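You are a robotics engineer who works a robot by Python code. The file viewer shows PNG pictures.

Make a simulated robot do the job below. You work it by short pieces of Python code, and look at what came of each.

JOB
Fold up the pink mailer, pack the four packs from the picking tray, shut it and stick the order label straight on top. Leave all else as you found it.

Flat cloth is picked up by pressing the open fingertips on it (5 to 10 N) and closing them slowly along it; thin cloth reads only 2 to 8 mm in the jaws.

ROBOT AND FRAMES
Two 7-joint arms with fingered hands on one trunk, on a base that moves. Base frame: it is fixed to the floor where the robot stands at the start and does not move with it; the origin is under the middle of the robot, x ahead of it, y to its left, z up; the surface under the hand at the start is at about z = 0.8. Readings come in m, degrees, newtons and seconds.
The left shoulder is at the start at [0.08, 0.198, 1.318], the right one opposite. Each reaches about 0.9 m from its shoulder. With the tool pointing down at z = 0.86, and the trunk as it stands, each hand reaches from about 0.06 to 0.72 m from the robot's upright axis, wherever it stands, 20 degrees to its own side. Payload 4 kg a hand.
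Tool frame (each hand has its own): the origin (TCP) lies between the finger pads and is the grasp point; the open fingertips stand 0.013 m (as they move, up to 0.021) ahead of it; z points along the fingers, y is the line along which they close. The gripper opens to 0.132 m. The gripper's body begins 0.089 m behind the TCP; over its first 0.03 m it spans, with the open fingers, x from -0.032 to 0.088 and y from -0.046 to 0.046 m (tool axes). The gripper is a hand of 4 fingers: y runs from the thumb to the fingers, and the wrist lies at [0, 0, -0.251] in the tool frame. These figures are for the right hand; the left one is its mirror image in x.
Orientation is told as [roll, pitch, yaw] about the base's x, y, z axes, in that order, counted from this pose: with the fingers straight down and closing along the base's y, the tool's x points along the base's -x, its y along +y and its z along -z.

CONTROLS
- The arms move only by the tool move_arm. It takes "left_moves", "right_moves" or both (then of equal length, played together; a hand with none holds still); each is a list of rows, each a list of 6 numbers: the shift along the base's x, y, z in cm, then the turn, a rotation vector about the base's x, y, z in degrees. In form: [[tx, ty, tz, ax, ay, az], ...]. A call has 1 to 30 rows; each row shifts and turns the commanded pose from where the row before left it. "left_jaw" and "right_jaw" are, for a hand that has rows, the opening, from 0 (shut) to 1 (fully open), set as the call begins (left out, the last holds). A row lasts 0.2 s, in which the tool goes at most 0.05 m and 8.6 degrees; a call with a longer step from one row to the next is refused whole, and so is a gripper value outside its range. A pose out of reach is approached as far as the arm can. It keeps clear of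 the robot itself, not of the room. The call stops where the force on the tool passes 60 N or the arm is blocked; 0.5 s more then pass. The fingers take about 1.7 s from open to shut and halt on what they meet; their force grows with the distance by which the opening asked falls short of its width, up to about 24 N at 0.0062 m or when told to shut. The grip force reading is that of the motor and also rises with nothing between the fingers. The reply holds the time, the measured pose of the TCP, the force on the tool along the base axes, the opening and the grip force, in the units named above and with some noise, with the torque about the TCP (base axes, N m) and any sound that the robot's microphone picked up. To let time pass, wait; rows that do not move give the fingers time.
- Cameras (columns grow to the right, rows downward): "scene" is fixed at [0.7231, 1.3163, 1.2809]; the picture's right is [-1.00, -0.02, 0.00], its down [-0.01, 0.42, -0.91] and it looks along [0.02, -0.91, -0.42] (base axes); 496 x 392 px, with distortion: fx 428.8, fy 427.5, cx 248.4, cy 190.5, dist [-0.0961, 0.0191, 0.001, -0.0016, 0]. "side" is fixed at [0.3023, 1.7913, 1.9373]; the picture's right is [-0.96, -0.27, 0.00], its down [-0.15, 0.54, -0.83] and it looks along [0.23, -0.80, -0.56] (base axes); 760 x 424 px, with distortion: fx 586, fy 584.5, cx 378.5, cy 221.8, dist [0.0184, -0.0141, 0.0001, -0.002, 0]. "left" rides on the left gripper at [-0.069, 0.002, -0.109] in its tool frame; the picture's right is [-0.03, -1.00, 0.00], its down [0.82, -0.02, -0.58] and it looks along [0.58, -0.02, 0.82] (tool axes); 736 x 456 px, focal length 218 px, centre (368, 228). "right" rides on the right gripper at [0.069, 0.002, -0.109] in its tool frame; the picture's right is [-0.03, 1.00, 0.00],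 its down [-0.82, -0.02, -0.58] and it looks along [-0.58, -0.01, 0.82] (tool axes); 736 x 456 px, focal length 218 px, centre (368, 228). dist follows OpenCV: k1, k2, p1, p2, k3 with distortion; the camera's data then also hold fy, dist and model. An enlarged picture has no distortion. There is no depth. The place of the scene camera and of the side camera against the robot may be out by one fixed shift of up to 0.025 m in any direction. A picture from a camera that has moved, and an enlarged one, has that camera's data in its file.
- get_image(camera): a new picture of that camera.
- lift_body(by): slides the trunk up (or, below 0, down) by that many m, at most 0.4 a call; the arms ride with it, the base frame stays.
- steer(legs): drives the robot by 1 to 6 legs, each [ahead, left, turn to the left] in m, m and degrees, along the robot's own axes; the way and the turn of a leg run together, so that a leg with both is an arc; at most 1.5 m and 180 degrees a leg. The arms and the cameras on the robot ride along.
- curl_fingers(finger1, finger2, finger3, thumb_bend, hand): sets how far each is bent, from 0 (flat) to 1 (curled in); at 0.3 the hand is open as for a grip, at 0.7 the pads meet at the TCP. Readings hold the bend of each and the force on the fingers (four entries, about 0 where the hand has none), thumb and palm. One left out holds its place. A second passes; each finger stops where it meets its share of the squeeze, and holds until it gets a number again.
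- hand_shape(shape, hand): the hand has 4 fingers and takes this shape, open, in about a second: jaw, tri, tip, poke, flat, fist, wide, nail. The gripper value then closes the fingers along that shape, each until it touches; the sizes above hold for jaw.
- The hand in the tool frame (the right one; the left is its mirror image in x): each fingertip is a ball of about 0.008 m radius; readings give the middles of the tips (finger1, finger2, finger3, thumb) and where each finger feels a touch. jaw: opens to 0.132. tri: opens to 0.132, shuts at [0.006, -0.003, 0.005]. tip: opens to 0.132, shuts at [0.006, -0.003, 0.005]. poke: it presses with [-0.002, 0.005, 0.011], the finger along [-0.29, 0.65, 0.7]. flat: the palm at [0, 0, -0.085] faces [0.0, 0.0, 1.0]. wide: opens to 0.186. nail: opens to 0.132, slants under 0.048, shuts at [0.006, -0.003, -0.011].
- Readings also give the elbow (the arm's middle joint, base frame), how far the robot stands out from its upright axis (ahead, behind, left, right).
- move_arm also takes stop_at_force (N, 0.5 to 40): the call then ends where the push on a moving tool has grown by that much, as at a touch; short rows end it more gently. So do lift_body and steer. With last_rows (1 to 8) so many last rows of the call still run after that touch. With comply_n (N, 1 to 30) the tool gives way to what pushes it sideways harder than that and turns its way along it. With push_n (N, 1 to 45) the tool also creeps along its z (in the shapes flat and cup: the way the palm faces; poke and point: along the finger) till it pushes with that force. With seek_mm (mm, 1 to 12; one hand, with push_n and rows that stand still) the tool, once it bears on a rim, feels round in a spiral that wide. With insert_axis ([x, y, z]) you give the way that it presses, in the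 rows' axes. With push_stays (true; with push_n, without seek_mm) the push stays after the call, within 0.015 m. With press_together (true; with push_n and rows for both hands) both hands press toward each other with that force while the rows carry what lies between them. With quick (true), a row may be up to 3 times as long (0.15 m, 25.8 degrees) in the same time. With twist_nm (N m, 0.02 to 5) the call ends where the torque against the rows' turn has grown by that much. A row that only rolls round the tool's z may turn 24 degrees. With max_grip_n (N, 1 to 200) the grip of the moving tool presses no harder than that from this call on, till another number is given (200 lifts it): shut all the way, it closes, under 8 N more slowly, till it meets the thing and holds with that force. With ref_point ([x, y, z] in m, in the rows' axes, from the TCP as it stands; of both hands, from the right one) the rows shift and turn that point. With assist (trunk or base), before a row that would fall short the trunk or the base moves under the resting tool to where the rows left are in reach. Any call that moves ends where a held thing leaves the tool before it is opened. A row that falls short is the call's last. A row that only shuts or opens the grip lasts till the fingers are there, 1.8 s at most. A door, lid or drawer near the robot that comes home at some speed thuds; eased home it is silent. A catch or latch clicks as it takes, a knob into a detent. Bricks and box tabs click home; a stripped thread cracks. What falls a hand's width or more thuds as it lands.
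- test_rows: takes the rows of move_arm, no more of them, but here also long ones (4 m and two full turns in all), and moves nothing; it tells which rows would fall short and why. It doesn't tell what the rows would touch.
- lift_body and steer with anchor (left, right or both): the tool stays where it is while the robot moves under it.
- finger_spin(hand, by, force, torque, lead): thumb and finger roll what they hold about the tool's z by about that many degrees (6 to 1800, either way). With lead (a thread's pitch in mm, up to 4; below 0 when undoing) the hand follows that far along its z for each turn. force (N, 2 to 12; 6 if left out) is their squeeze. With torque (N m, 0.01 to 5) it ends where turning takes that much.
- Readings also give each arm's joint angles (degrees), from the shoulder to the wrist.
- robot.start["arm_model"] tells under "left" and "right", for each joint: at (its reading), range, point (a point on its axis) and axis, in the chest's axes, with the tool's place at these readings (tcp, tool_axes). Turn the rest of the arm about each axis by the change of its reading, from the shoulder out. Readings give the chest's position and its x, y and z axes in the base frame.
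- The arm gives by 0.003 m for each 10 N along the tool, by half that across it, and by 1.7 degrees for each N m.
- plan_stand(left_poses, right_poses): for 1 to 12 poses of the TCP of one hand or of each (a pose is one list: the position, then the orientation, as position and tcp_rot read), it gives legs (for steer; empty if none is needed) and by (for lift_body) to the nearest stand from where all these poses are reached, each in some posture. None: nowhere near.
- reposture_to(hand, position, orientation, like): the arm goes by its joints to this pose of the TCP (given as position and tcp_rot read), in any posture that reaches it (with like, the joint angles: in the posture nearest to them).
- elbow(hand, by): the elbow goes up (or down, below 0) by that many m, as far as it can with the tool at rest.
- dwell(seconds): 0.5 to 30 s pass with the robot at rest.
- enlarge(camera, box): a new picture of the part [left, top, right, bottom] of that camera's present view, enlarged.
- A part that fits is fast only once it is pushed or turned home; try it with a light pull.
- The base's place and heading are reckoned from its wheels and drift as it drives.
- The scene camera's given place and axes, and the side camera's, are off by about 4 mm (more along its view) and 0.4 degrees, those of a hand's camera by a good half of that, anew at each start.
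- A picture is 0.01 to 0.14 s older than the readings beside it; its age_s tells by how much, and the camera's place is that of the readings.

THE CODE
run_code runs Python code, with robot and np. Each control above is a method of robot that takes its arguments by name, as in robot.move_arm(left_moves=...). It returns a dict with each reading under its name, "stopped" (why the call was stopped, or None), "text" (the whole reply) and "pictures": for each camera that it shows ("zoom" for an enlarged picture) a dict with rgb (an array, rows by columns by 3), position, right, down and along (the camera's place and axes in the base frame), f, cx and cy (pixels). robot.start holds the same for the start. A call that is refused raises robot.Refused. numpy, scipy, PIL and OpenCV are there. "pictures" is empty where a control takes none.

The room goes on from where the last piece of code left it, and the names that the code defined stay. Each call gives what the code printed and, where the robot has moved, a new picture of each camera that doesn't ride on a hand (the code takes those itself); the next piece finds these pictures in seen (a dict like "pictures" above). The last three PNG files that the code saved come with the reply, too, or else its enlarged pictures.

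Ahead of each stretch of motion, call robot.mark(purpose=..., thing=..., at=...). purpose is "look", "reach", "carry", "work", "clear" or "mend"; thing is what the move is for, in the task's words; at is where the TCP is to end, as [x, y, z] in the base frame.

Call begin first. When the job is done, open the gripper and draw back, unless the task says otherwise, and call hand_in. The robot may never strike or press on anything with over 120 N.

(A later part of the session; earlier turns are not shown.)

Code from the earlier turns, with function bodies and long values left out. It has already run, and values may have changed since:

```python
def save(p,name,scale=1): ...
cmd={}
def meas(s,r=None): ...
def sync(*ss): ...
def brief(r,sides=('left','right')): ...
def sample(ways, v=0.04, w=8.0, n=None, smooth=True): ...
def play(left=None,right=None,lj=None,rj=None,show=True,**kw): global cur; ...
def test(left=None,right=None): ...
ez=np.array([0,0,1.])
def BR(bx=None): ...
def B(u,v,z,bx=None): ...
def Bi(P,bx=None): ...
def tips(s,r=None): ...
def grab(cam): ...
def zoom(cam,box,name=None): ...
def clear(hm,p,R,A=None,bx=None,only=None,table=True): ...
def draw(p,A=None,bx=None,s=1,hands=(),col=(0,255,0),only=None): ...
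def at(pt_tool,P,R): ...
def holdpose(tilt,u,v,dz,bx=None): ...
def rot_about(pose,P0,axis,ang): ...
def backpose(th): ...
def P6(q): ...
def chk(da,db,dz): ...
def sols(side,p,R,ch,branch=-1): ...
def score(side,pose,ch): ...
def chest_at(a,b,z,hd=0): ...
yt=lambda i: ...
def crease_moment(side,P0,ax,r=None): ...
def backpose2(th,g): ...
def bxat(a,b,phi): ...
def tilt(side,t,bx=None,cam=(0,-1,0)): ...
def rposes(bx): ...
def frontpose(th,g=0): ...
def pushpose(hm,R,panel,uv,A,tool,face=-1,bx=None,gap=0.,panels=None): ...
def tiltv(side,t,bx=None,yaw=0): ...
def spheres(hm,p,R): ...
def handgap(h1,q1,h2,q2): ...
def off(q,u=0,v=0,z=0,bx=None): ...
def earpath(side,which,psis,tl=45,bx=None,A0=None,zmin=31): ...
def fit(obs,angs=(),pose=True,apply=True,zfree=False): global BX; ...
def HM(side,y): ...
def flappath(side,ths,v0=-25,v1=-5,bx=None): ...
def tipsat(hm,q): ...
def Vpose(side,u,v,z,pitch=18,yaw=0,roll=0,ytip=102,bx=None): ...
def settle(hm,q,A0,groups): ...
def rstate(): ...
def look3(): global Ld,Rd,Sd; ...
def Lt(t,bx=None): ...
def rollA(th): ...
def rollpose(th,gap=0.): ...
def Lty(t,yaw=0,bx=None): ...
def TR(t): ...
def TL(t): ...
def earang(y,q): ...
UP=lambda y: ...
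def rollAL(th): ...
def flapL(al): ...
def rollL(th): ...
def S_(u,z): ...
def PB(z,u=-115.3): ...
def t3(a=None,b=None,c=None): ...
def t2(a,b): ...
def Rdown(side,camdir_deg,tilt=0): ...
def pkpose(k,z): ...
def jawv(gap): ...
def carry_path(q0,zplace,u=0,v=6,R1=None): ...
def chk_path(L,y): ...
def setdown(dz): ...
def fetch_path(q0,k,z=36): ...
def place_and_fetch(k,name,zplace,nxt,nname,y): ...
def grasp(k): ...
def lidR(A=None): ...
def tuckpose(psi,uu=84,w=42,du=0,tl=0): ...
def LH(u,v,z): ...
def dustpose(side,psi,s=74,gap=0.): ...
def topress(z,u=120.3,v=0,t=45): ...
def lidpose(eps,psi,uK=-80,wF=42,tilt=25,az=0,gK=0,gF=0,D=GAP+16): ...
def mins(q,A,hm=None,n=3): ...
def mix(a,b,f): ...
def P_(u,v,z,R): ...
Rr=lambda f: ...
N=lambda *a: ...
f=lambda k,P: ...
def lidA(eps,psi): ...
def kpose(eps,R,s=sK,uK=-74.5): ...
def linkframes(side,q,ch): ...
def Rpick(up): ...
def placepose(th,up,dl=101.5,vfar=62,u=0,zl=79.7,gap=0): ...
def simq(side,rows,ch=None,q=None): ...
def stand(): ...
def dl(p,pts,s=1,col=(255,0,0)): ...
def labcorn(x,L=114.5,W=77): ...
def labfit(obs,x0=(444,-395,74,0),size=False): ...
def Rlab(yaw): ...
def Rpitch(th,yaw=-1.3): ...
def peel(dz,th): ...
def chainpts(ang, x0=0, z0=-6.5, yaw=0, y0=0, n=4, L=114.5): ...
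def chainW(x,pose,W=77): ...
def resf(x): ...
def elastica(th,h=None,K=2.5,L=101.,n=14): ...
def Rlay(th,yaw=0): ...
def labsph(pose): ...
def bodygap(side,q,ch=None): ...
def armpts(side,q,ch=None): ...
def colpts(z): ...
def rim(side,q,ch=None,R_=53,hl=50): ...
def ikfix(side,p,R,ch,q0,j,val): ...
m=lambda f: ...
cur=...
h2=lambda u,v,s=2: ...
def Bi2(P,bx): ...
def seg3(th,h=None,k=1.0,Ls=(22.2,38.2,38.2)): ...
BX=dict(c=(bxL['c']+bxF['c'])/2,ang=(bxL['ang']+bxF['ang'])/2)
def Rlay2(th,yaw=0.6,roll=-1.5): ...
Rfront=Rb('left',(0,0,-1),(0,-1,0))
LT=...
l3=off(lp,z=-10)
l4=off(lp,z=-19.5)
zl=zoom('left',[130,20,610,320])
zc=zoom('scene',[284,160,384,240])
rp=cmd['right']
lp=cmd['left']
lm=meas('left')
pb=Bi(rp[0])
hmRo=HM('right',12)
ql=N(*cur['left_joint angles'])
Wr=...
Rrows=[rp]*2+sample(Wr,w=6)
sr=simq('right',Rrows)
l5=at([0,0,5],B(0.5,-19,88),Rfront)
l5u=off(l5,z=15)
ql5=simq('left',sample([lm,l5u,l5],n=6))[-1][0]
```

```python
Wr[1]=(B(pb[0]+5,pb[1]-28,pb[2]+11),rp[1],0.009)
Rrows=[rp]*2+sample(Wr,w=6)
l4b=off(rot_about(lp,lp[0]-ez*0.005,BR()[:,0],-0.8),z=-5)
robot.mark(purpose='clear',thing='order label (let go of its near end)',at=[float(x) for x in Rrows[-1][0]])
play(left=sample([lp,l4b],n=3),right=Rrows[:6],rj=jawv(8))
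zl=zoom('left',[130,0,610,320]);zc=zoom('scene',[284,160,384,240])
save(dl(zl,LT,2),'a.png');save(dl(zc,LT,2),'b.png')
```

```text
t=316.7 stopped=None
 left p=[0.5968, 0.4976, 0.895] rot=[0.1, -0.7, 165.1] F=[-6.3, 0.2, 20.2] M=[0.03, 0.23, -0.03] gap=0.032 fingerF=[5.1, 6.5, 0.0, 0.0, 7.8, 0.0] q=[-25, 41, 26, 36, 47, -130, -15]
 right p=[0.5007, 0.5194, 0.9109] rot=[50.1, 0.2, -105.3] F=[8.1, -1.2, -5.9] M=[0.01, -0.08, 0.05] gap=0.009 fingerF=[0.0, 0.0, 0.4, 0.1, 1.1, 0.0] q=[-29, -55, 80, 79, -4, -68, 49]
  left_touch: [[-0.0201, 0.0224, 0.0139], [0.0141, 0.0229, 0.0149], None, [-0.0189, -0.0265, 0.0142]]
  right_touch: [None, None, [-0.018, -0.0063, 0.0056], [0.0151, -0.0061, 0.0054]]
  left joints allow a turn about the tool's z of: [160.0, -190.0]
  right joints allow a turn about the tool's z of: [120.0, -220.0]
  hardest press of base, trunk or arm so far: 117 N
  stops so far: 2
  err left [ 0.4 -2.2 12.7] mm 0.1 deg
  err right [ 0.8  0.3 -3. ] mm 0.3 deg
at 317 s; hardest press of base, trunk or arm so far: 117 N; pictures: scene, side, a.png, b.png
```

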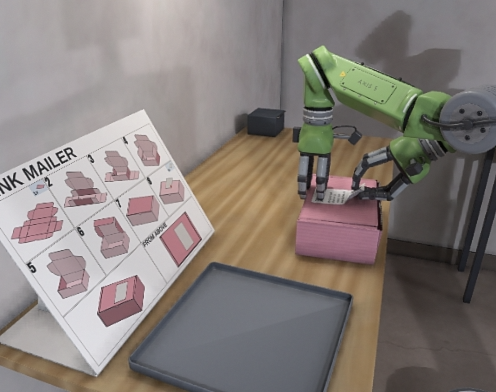

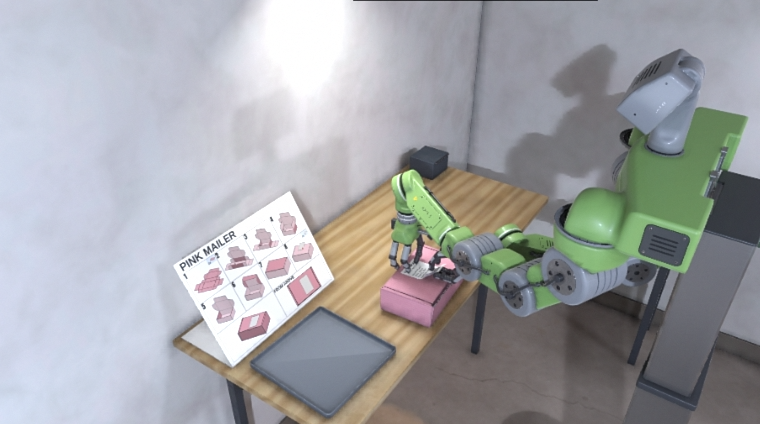

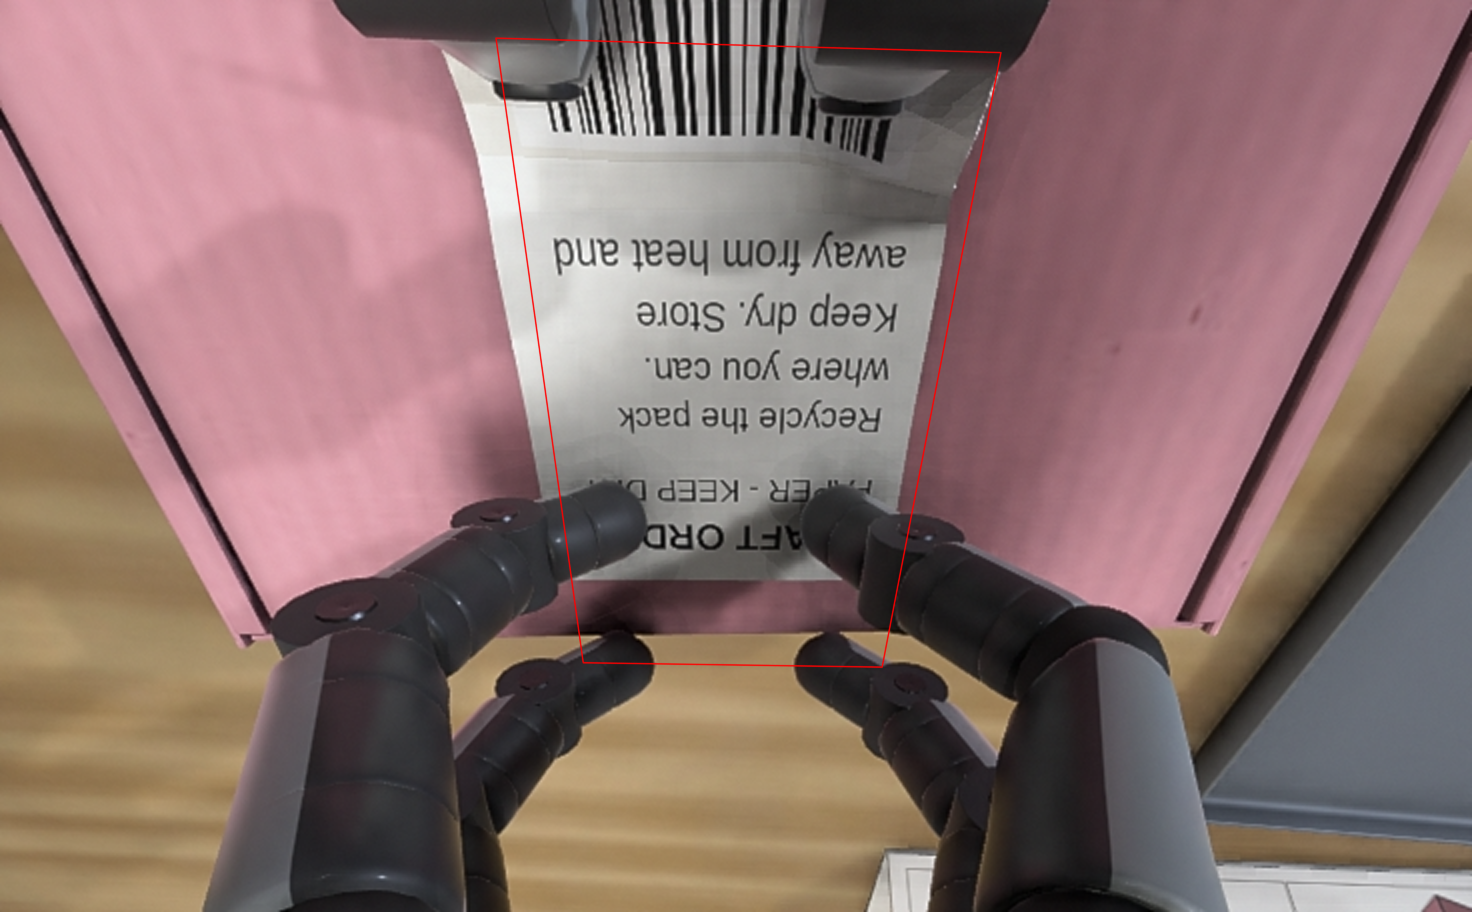

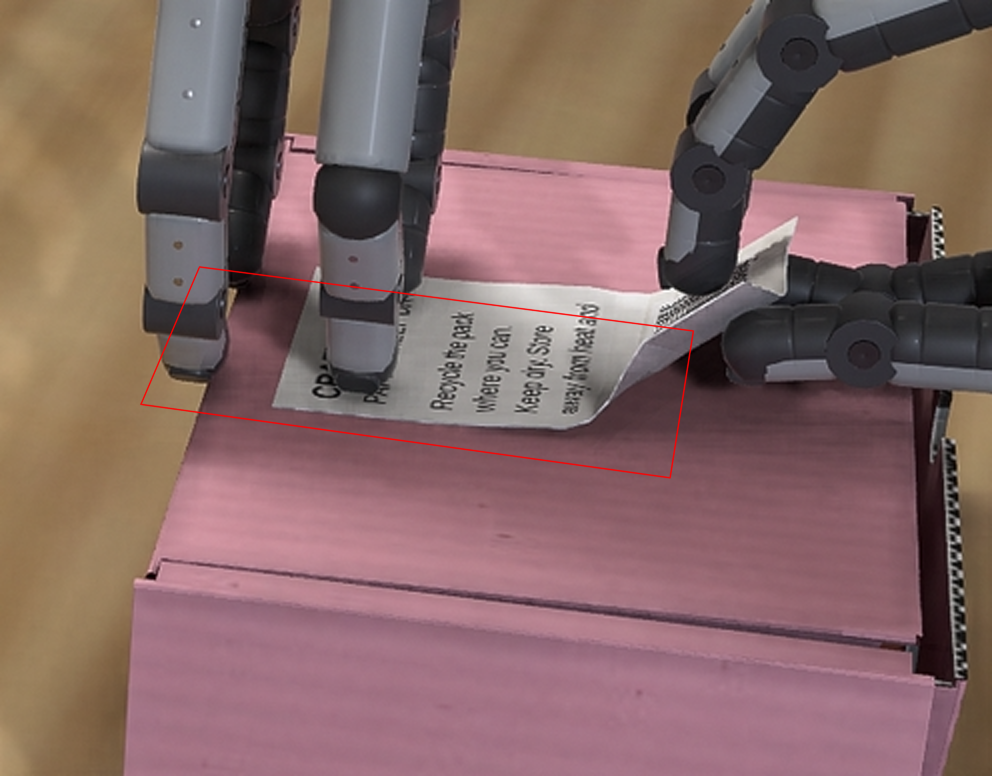

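```python
zr=zoom('right',[250,100,470,330]);zc=zoom('scene',[325,170,385,220]);zs=zoom('side',[400,250,460,295])
save(zr,'a.png',2);save(zc,'b.png',2);save(zs,'c.png',2)
print(cur['text'])
print(np.round([Bi(t) for t in tips('right')],1))
```

```text
time_s: 316.7
left_position: [0.5968, 0.4976, 0.895]
left_tcp_rot: [0.1, -0.7, 165.1]
left_wrist_force: [-6.3, 0.2, 20.2]
left_moment: [0.03, 0.23, -0.03]
left_finger_gap: 0.0317
left_finger_force: 0.0
left_shape: wide
left_bend: [0.61, 0.6, 0.59, 0.6]
left_finger forces: [5.1, 6.5, 0.0, 0.0, 7.8, 0.0]
left_fingertips: [[-0.0181, 0.0241, 0.0053], [0.0187, 0.0248, 0.0049], [0.0178, -0.0248, 0.0061], [-0.019, -0.0224, 0.0048]]
left_touch: [[-0.0201, 0.0224, 0.0139], [0.0141, 0.0229, 0.0149], -, [-0.0189, -0.0265, 0.0142]]
left_joint angles: [-24.9, 41.2, 26.0, 35.7, 47.4, -130.0, -14.9]
left_elbow: [0.3718, 0.7039, 1.1113]
right_position: [0.5007, 0.5194, 0.9109]
right_tcp_rot: [50.1, 0.2, -105.3]
right_wrist_force: [8.1, -1.2, -5.9]
right_moment: [0.01, -0.08, 0.05]
right_finger_gap: 0.0087
right_finger_force: 0.1
right_shape: wide
right_bend: [0.68, 0.69, 0.66, 0.67]
right_finger forces: [0.0, 0.0, 0.4, 0.1, 1.1, 0.0]
right_fingertips: [[0.0182, 0.0111, 0.0049], [-0.0182, 0.0103, 0.0048], [-0.0179, -0.0146, 0.0061], [0.019, -0.0122, 0.0043]]
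right_touch: [-, -, [-0.018, -0.0063, 0.0056], [0.0151, -0.0061, 0.0054]]
right_joint angles: [-28.7, -55.4, 79.9, 78.7, -4.5, -68.5, 49.1]
right_elbow: [0.0136, 0.5121, 1.0413]
left joints allow a turn about the tool's z of: [160.0, -190.0]
right joints allow a turn about the tool's z of: [120.0, -220.0]
trunk travel left (down, up): [-0.685, 0.155]
robot x, y, heading: [0.0328, 0.732, -17.8]
stands out: [0.668, 0.275, 0.287, 0.342]
chest position: [0.0345, 0.7325, 1.2709]
chest axes: [[0.9511, -0.3088, -0.0009], [0.3088, 0.9511, 0.0004], [0.0007, -0.0006, 1.0]]
hardest press of base, trunk or arm so far: 117 N
stops so far: 2
[[-11.8 -51.7 116.8]
 [ 24.6 -52.5 116.2]
 [ 24.1 -67.5  96.2]
 [-12.8 -67.1  99.3]]
at 317 s; hardest press of base, trunk or arm so far: 117 N; pictures: a.png, b.png, c.png
```

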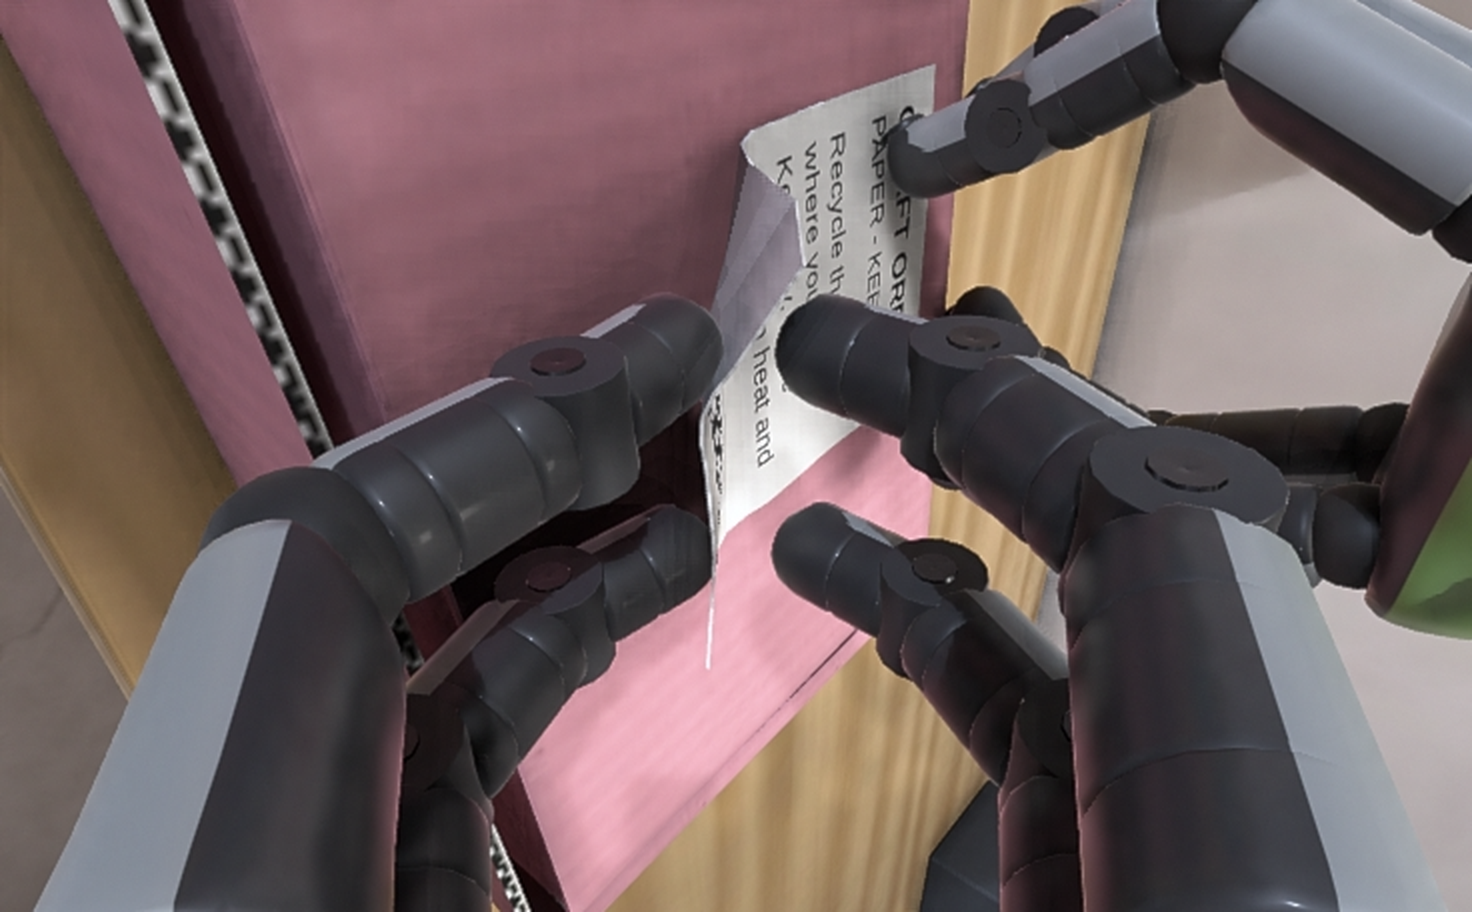

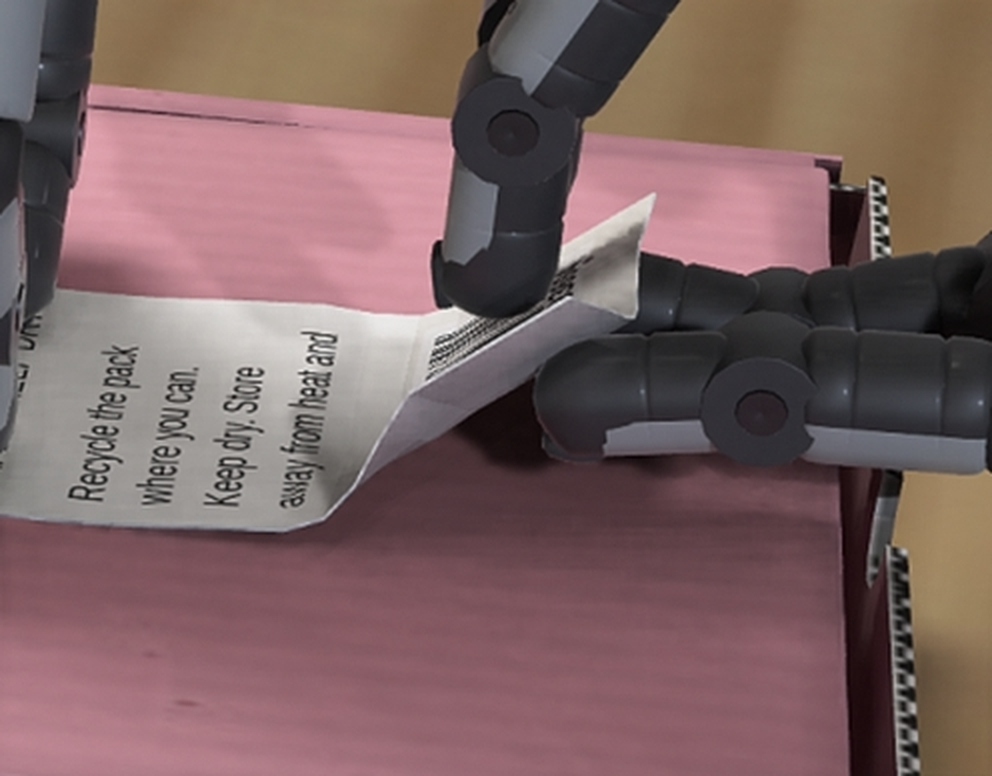

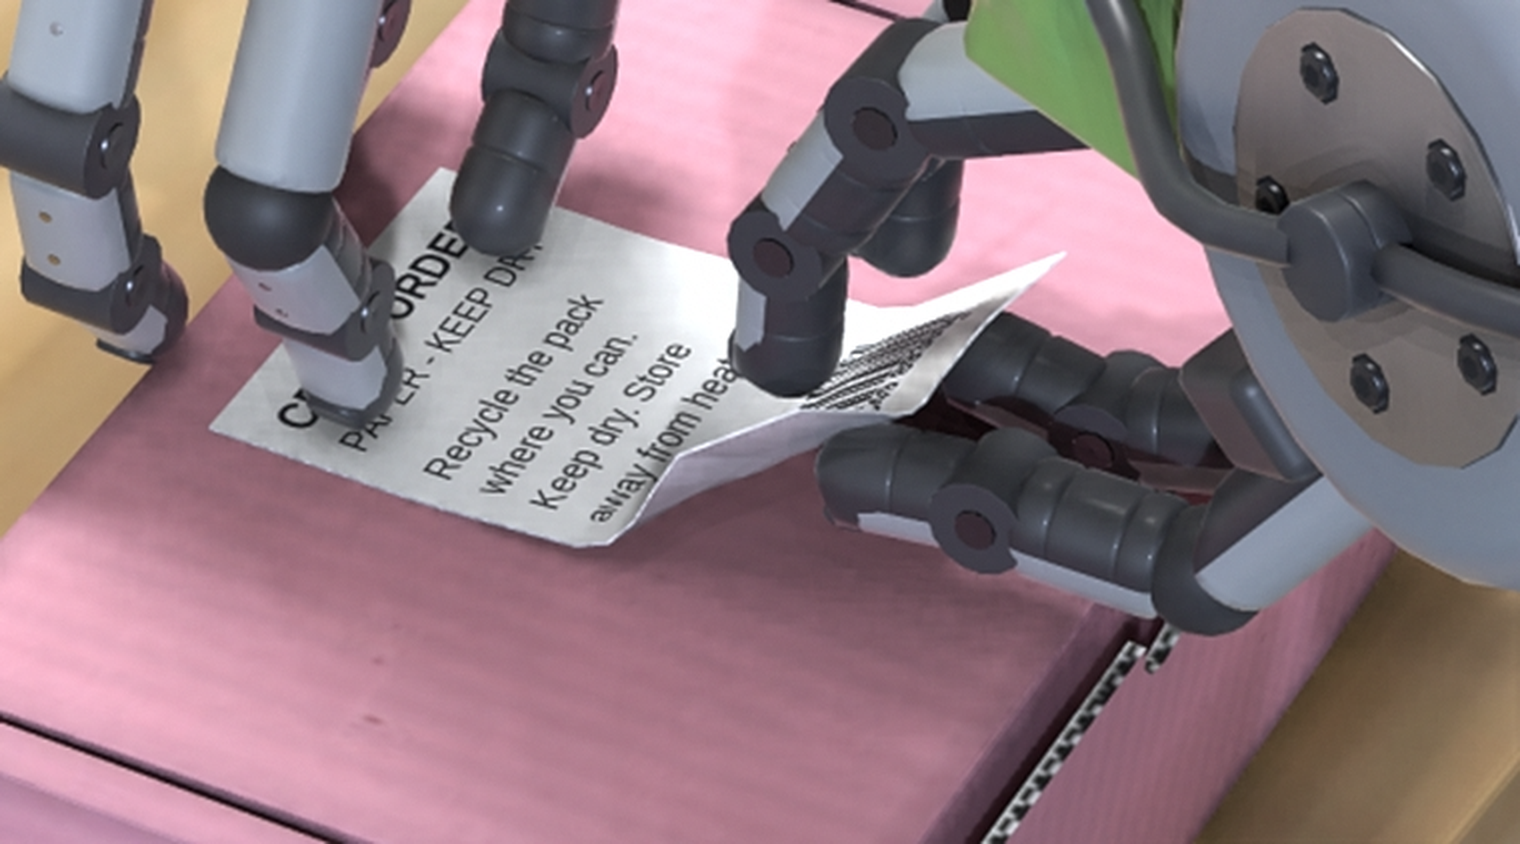

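```python
cur=robot.dwell(seconds=1.5);brief(cur)
zc=zoom('scene',[284,160,394,275]);zs=zoom('side',[370,235,480,330]);zl=zoom('left',[130,0,610,320]);pr=grab('right')
BXo=BX
BX=dict(c=BXo['c']+BR(BXo)@N(3,-31,0)/1000,ang=BXo['ang']+1.3)
save(draw(zc,s=2,only=['lid','front','oL']),'a.png');save(draw(zs,s=2,only=['lid','front','oL']),'b.png');save(draw(zl,s=2,only=['lid','sL','sR']),'c.png')
```

```text
t=318.2 stopped=None
 left p=[0.5965, 0.4961, 0.8944] rot=[0.4, -0.8, 165.1] F=[-1.6, -1.0, 16.9] M=[-0.01, 0.13, 0.09] gap=0.031 fingerF=[6.3, 3.7, 0.1, 0.0, 7.6, 0.1] q=[-25, 41, 26, 36, 48, -130, -15]
 right p=[0.4976, 0.5196, 0.913] rot=[49.8, 0.1, -105.5] F=[2.8, -0.1, -3.7] M=[-0.02, -0.03, -0.05] gap=0.006 fingerF=[0.1, 0.1, 0.0, 0.0, 0.5, 0.0] q=[-29, -56, 80, 79, -4, -69, 49]
  left_mean force: [-3.46, -0.07, 18.56]
  left_touch: [[-0.0139, 0.023, 0.0149], [0.0145, 0.0236, 0.0143], None, [-0.0136, -0.0259, 0.014]]
  right_mean force: [5.26, -0.29, -4.7]
  right_touch: [None, None, None, [0.0158, -0.0034, 0.0059]]
  hardest press of base, trunk or arm so far: 117 N
  stops so far: 2
at 318 s; hardest press of base, trunk or arm so far: 117 N; pictures: scene, side, a.png, b.png, c.png
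```

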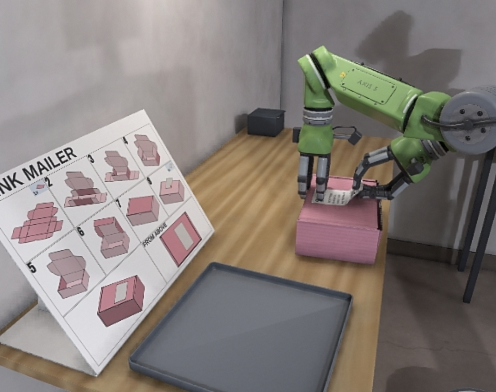

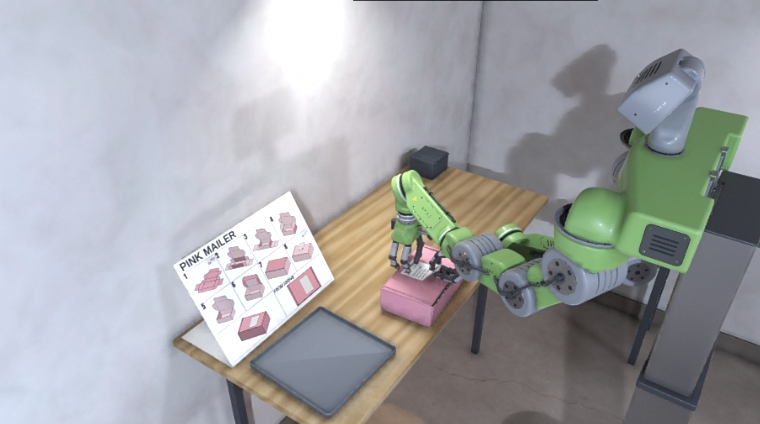

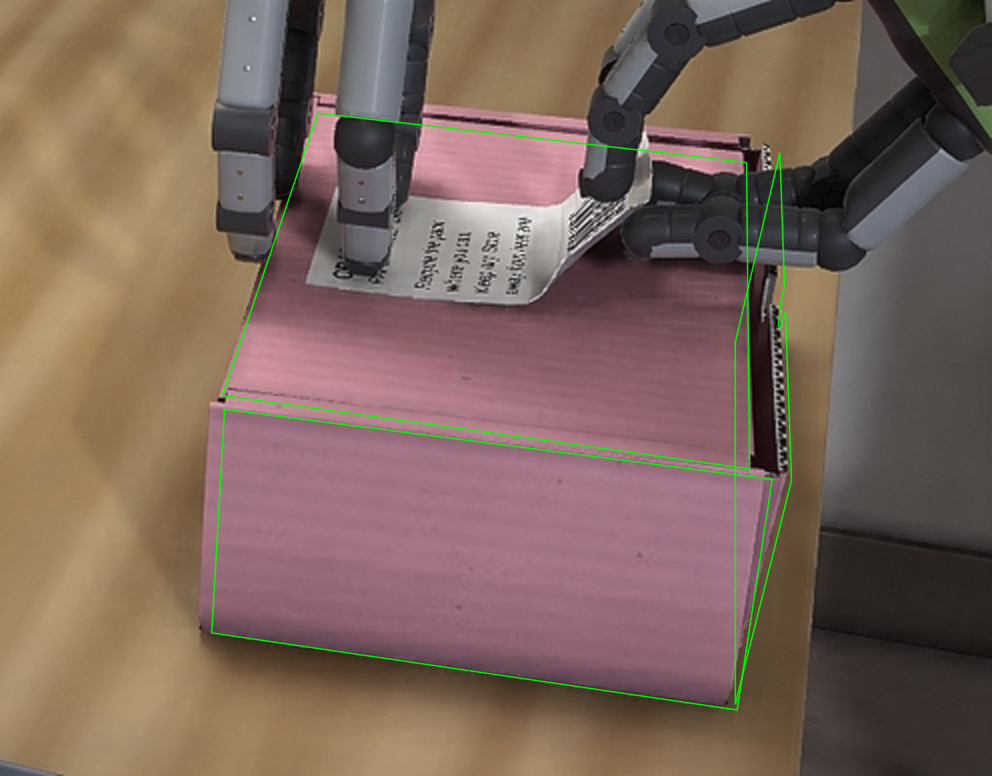

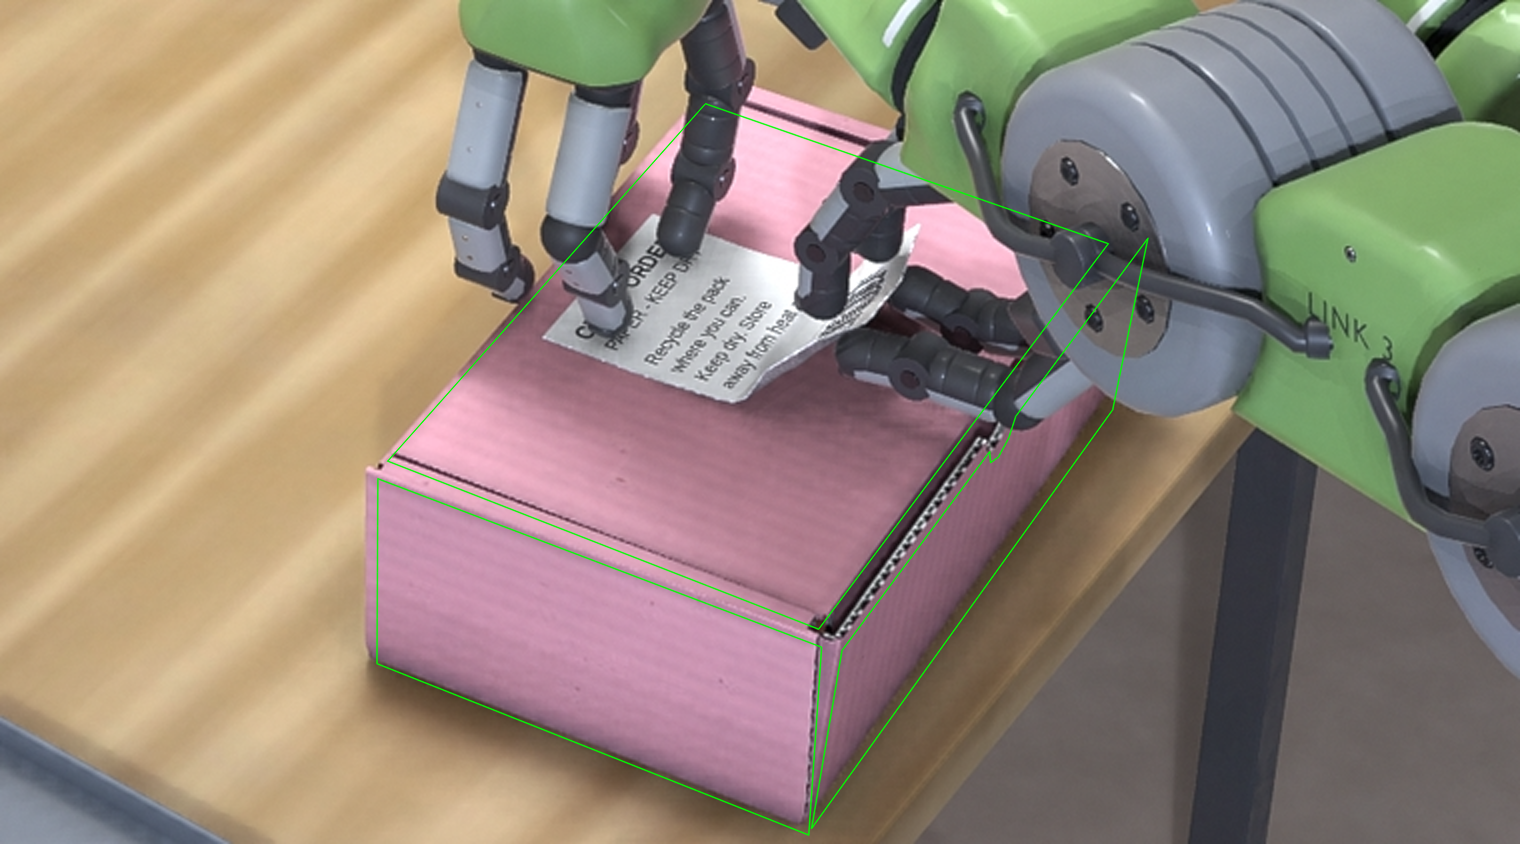

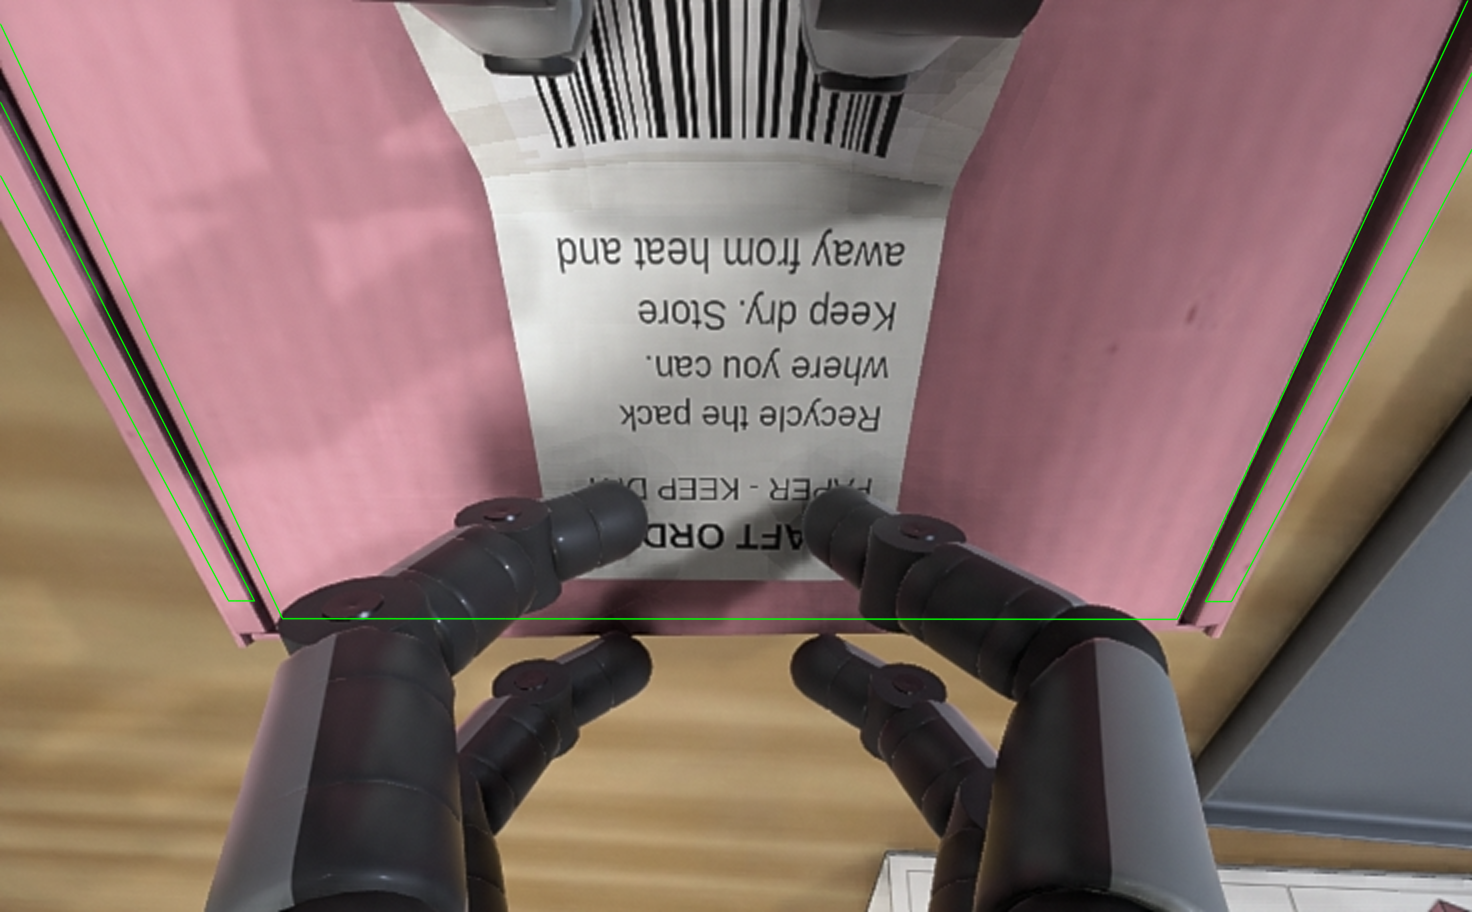

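```python
zr=zoom('right',[280,130,440,310]);zc=zoom('scene',[325,170,385,220]);zs=zoom('side',[400,250,460,295])
save(zr,'a.png',2);save(zc,'b.png',2);save(zs,'c.png',2)
print(cur['right_fingertips'],cur['right_bend'],cur['right_touch'])
print(np.round([Bi(t) for t in tips('right')],1))
```

```text
[[0.0182, 0.0111, 0.0049], [-0.0182, 0.0103, 0.0048], [-0.0178, -0.0104, 0.0036], [0.0183, -0.0103, 0.005]] [0.68, 0.69, 0.69, 0.68] [None, None, None, [0.0158, -0.0034, 0.0059]]
[[-14.7 -23.3 118.8]
 [ 21.7 -25.1 118.2]
 [ 20.8 -39.4 103.2]
 [-15.3 -37.  102.4]]
at 318 s; hardest press of base, trunk or arm so far: 117 N; pictures: a.png, b.png, c.png
```

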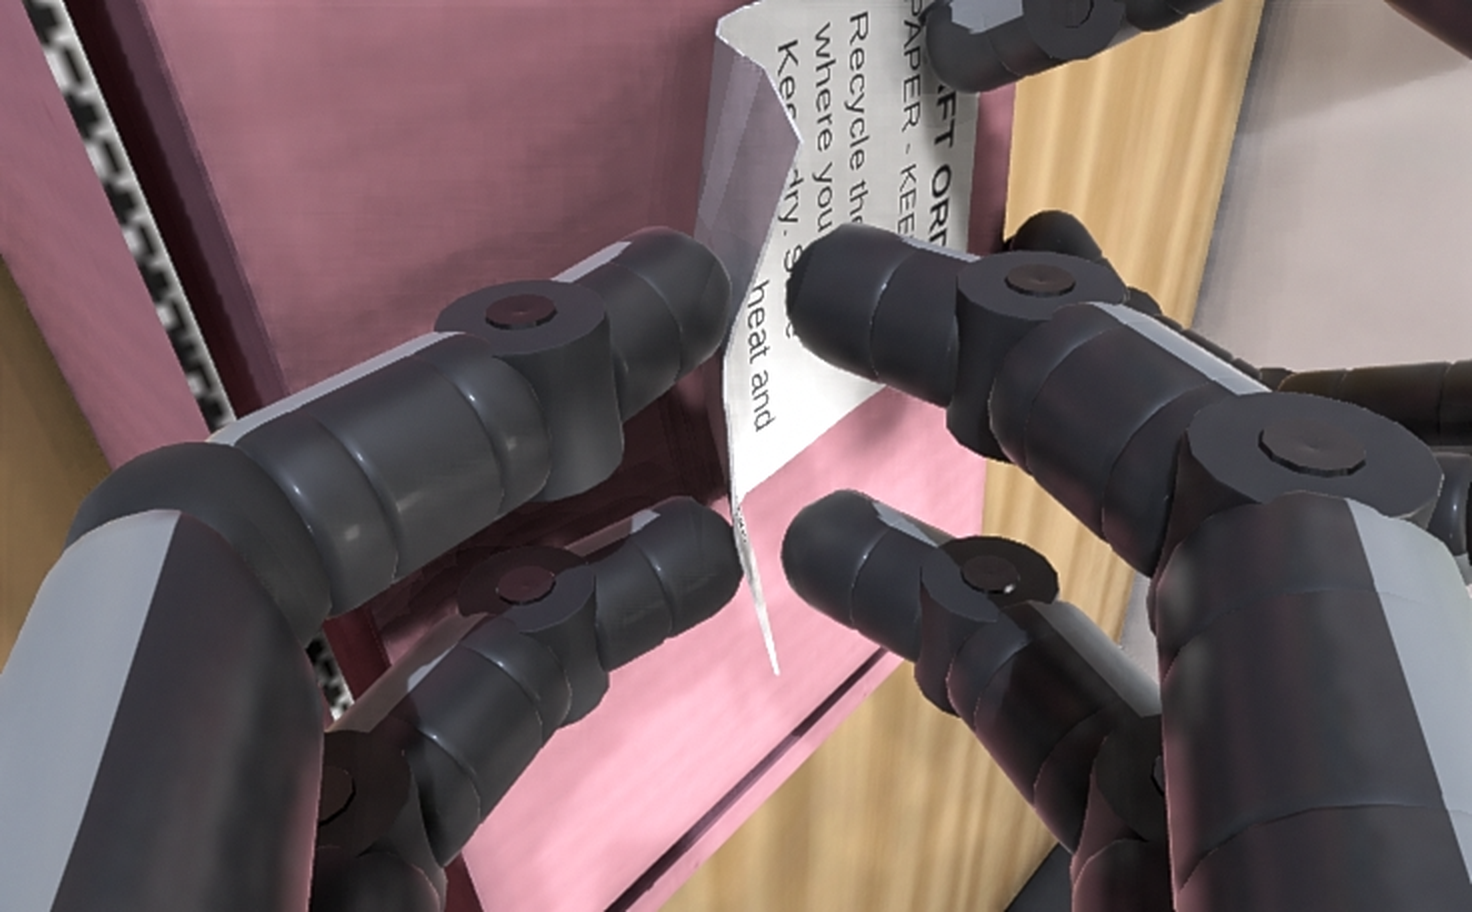

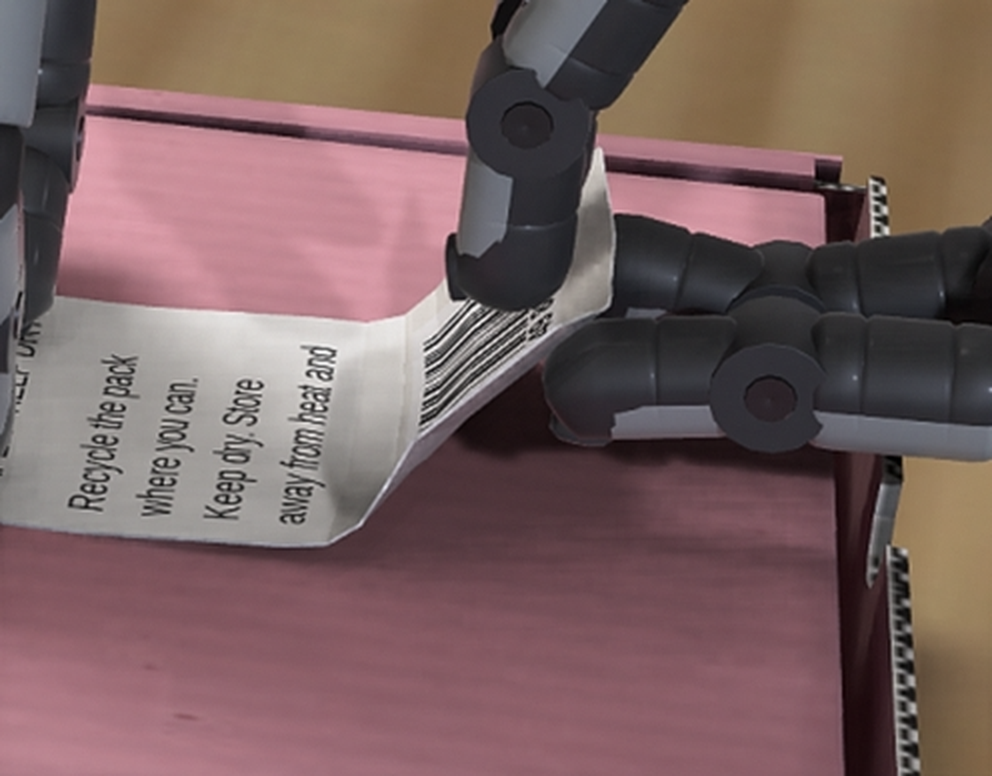

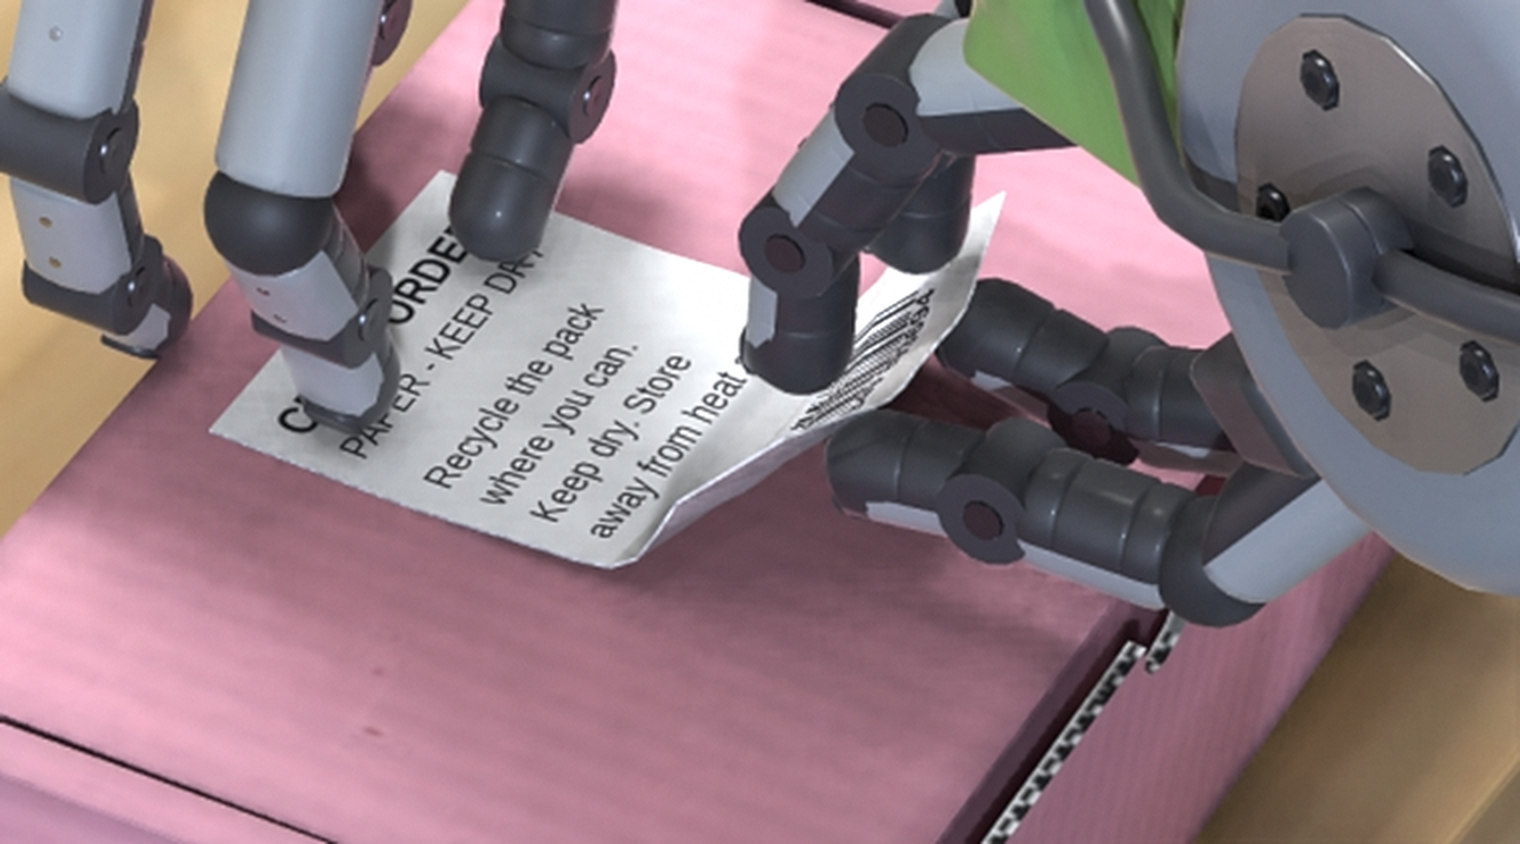

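```python
for i in range(2):
    cur=robot.dwell(seconds=1.0);print(cur['right_mean force'],cur['right_wrist_force'],cur['right_moment'],cur['right_position'],cur['right_touch'] if 'right_touch' in cur else None,cur['right_fingertips'][2:],cur['left_mean force'])
zr=zoom('right',[280,130,440,310]);zc=zoom('scene',[325,170,385,220]);zs=zoom('side',[400,250,460,295])
save(zr,'a.png',2);save(zc,'b.png',2);save(zs,'c.png',2)
```

```text
[1.83, 0.29, -1.98] [1.3, 1.1, -1.2] [-0.01, 0.0, 0.0] [0.4982, 0.5184, 0.915] [None, None, None, [0.0166, -0.0028, 0.005]] [[-0.0178, -0.0113, 0.0043], [0.0192, -0.01, 0.0053]] [-2.76, -0.8, 17.22]
[0.95, -0.18, -0.66] [1.2, 0.8, 0.4] [0.02, -0.01, -0.02] [0.4978, 0.5184, 0.9154] None [[-0.0178, -0.0113, 0.0043], [0.019, -0.0097, 0.0039]] [-2.04, -1.16, 16.73]
at 320 s; hardest press of base, trunk or arm so far: 117 N; pictures: scene, side, a.png, b.png, c.png
```

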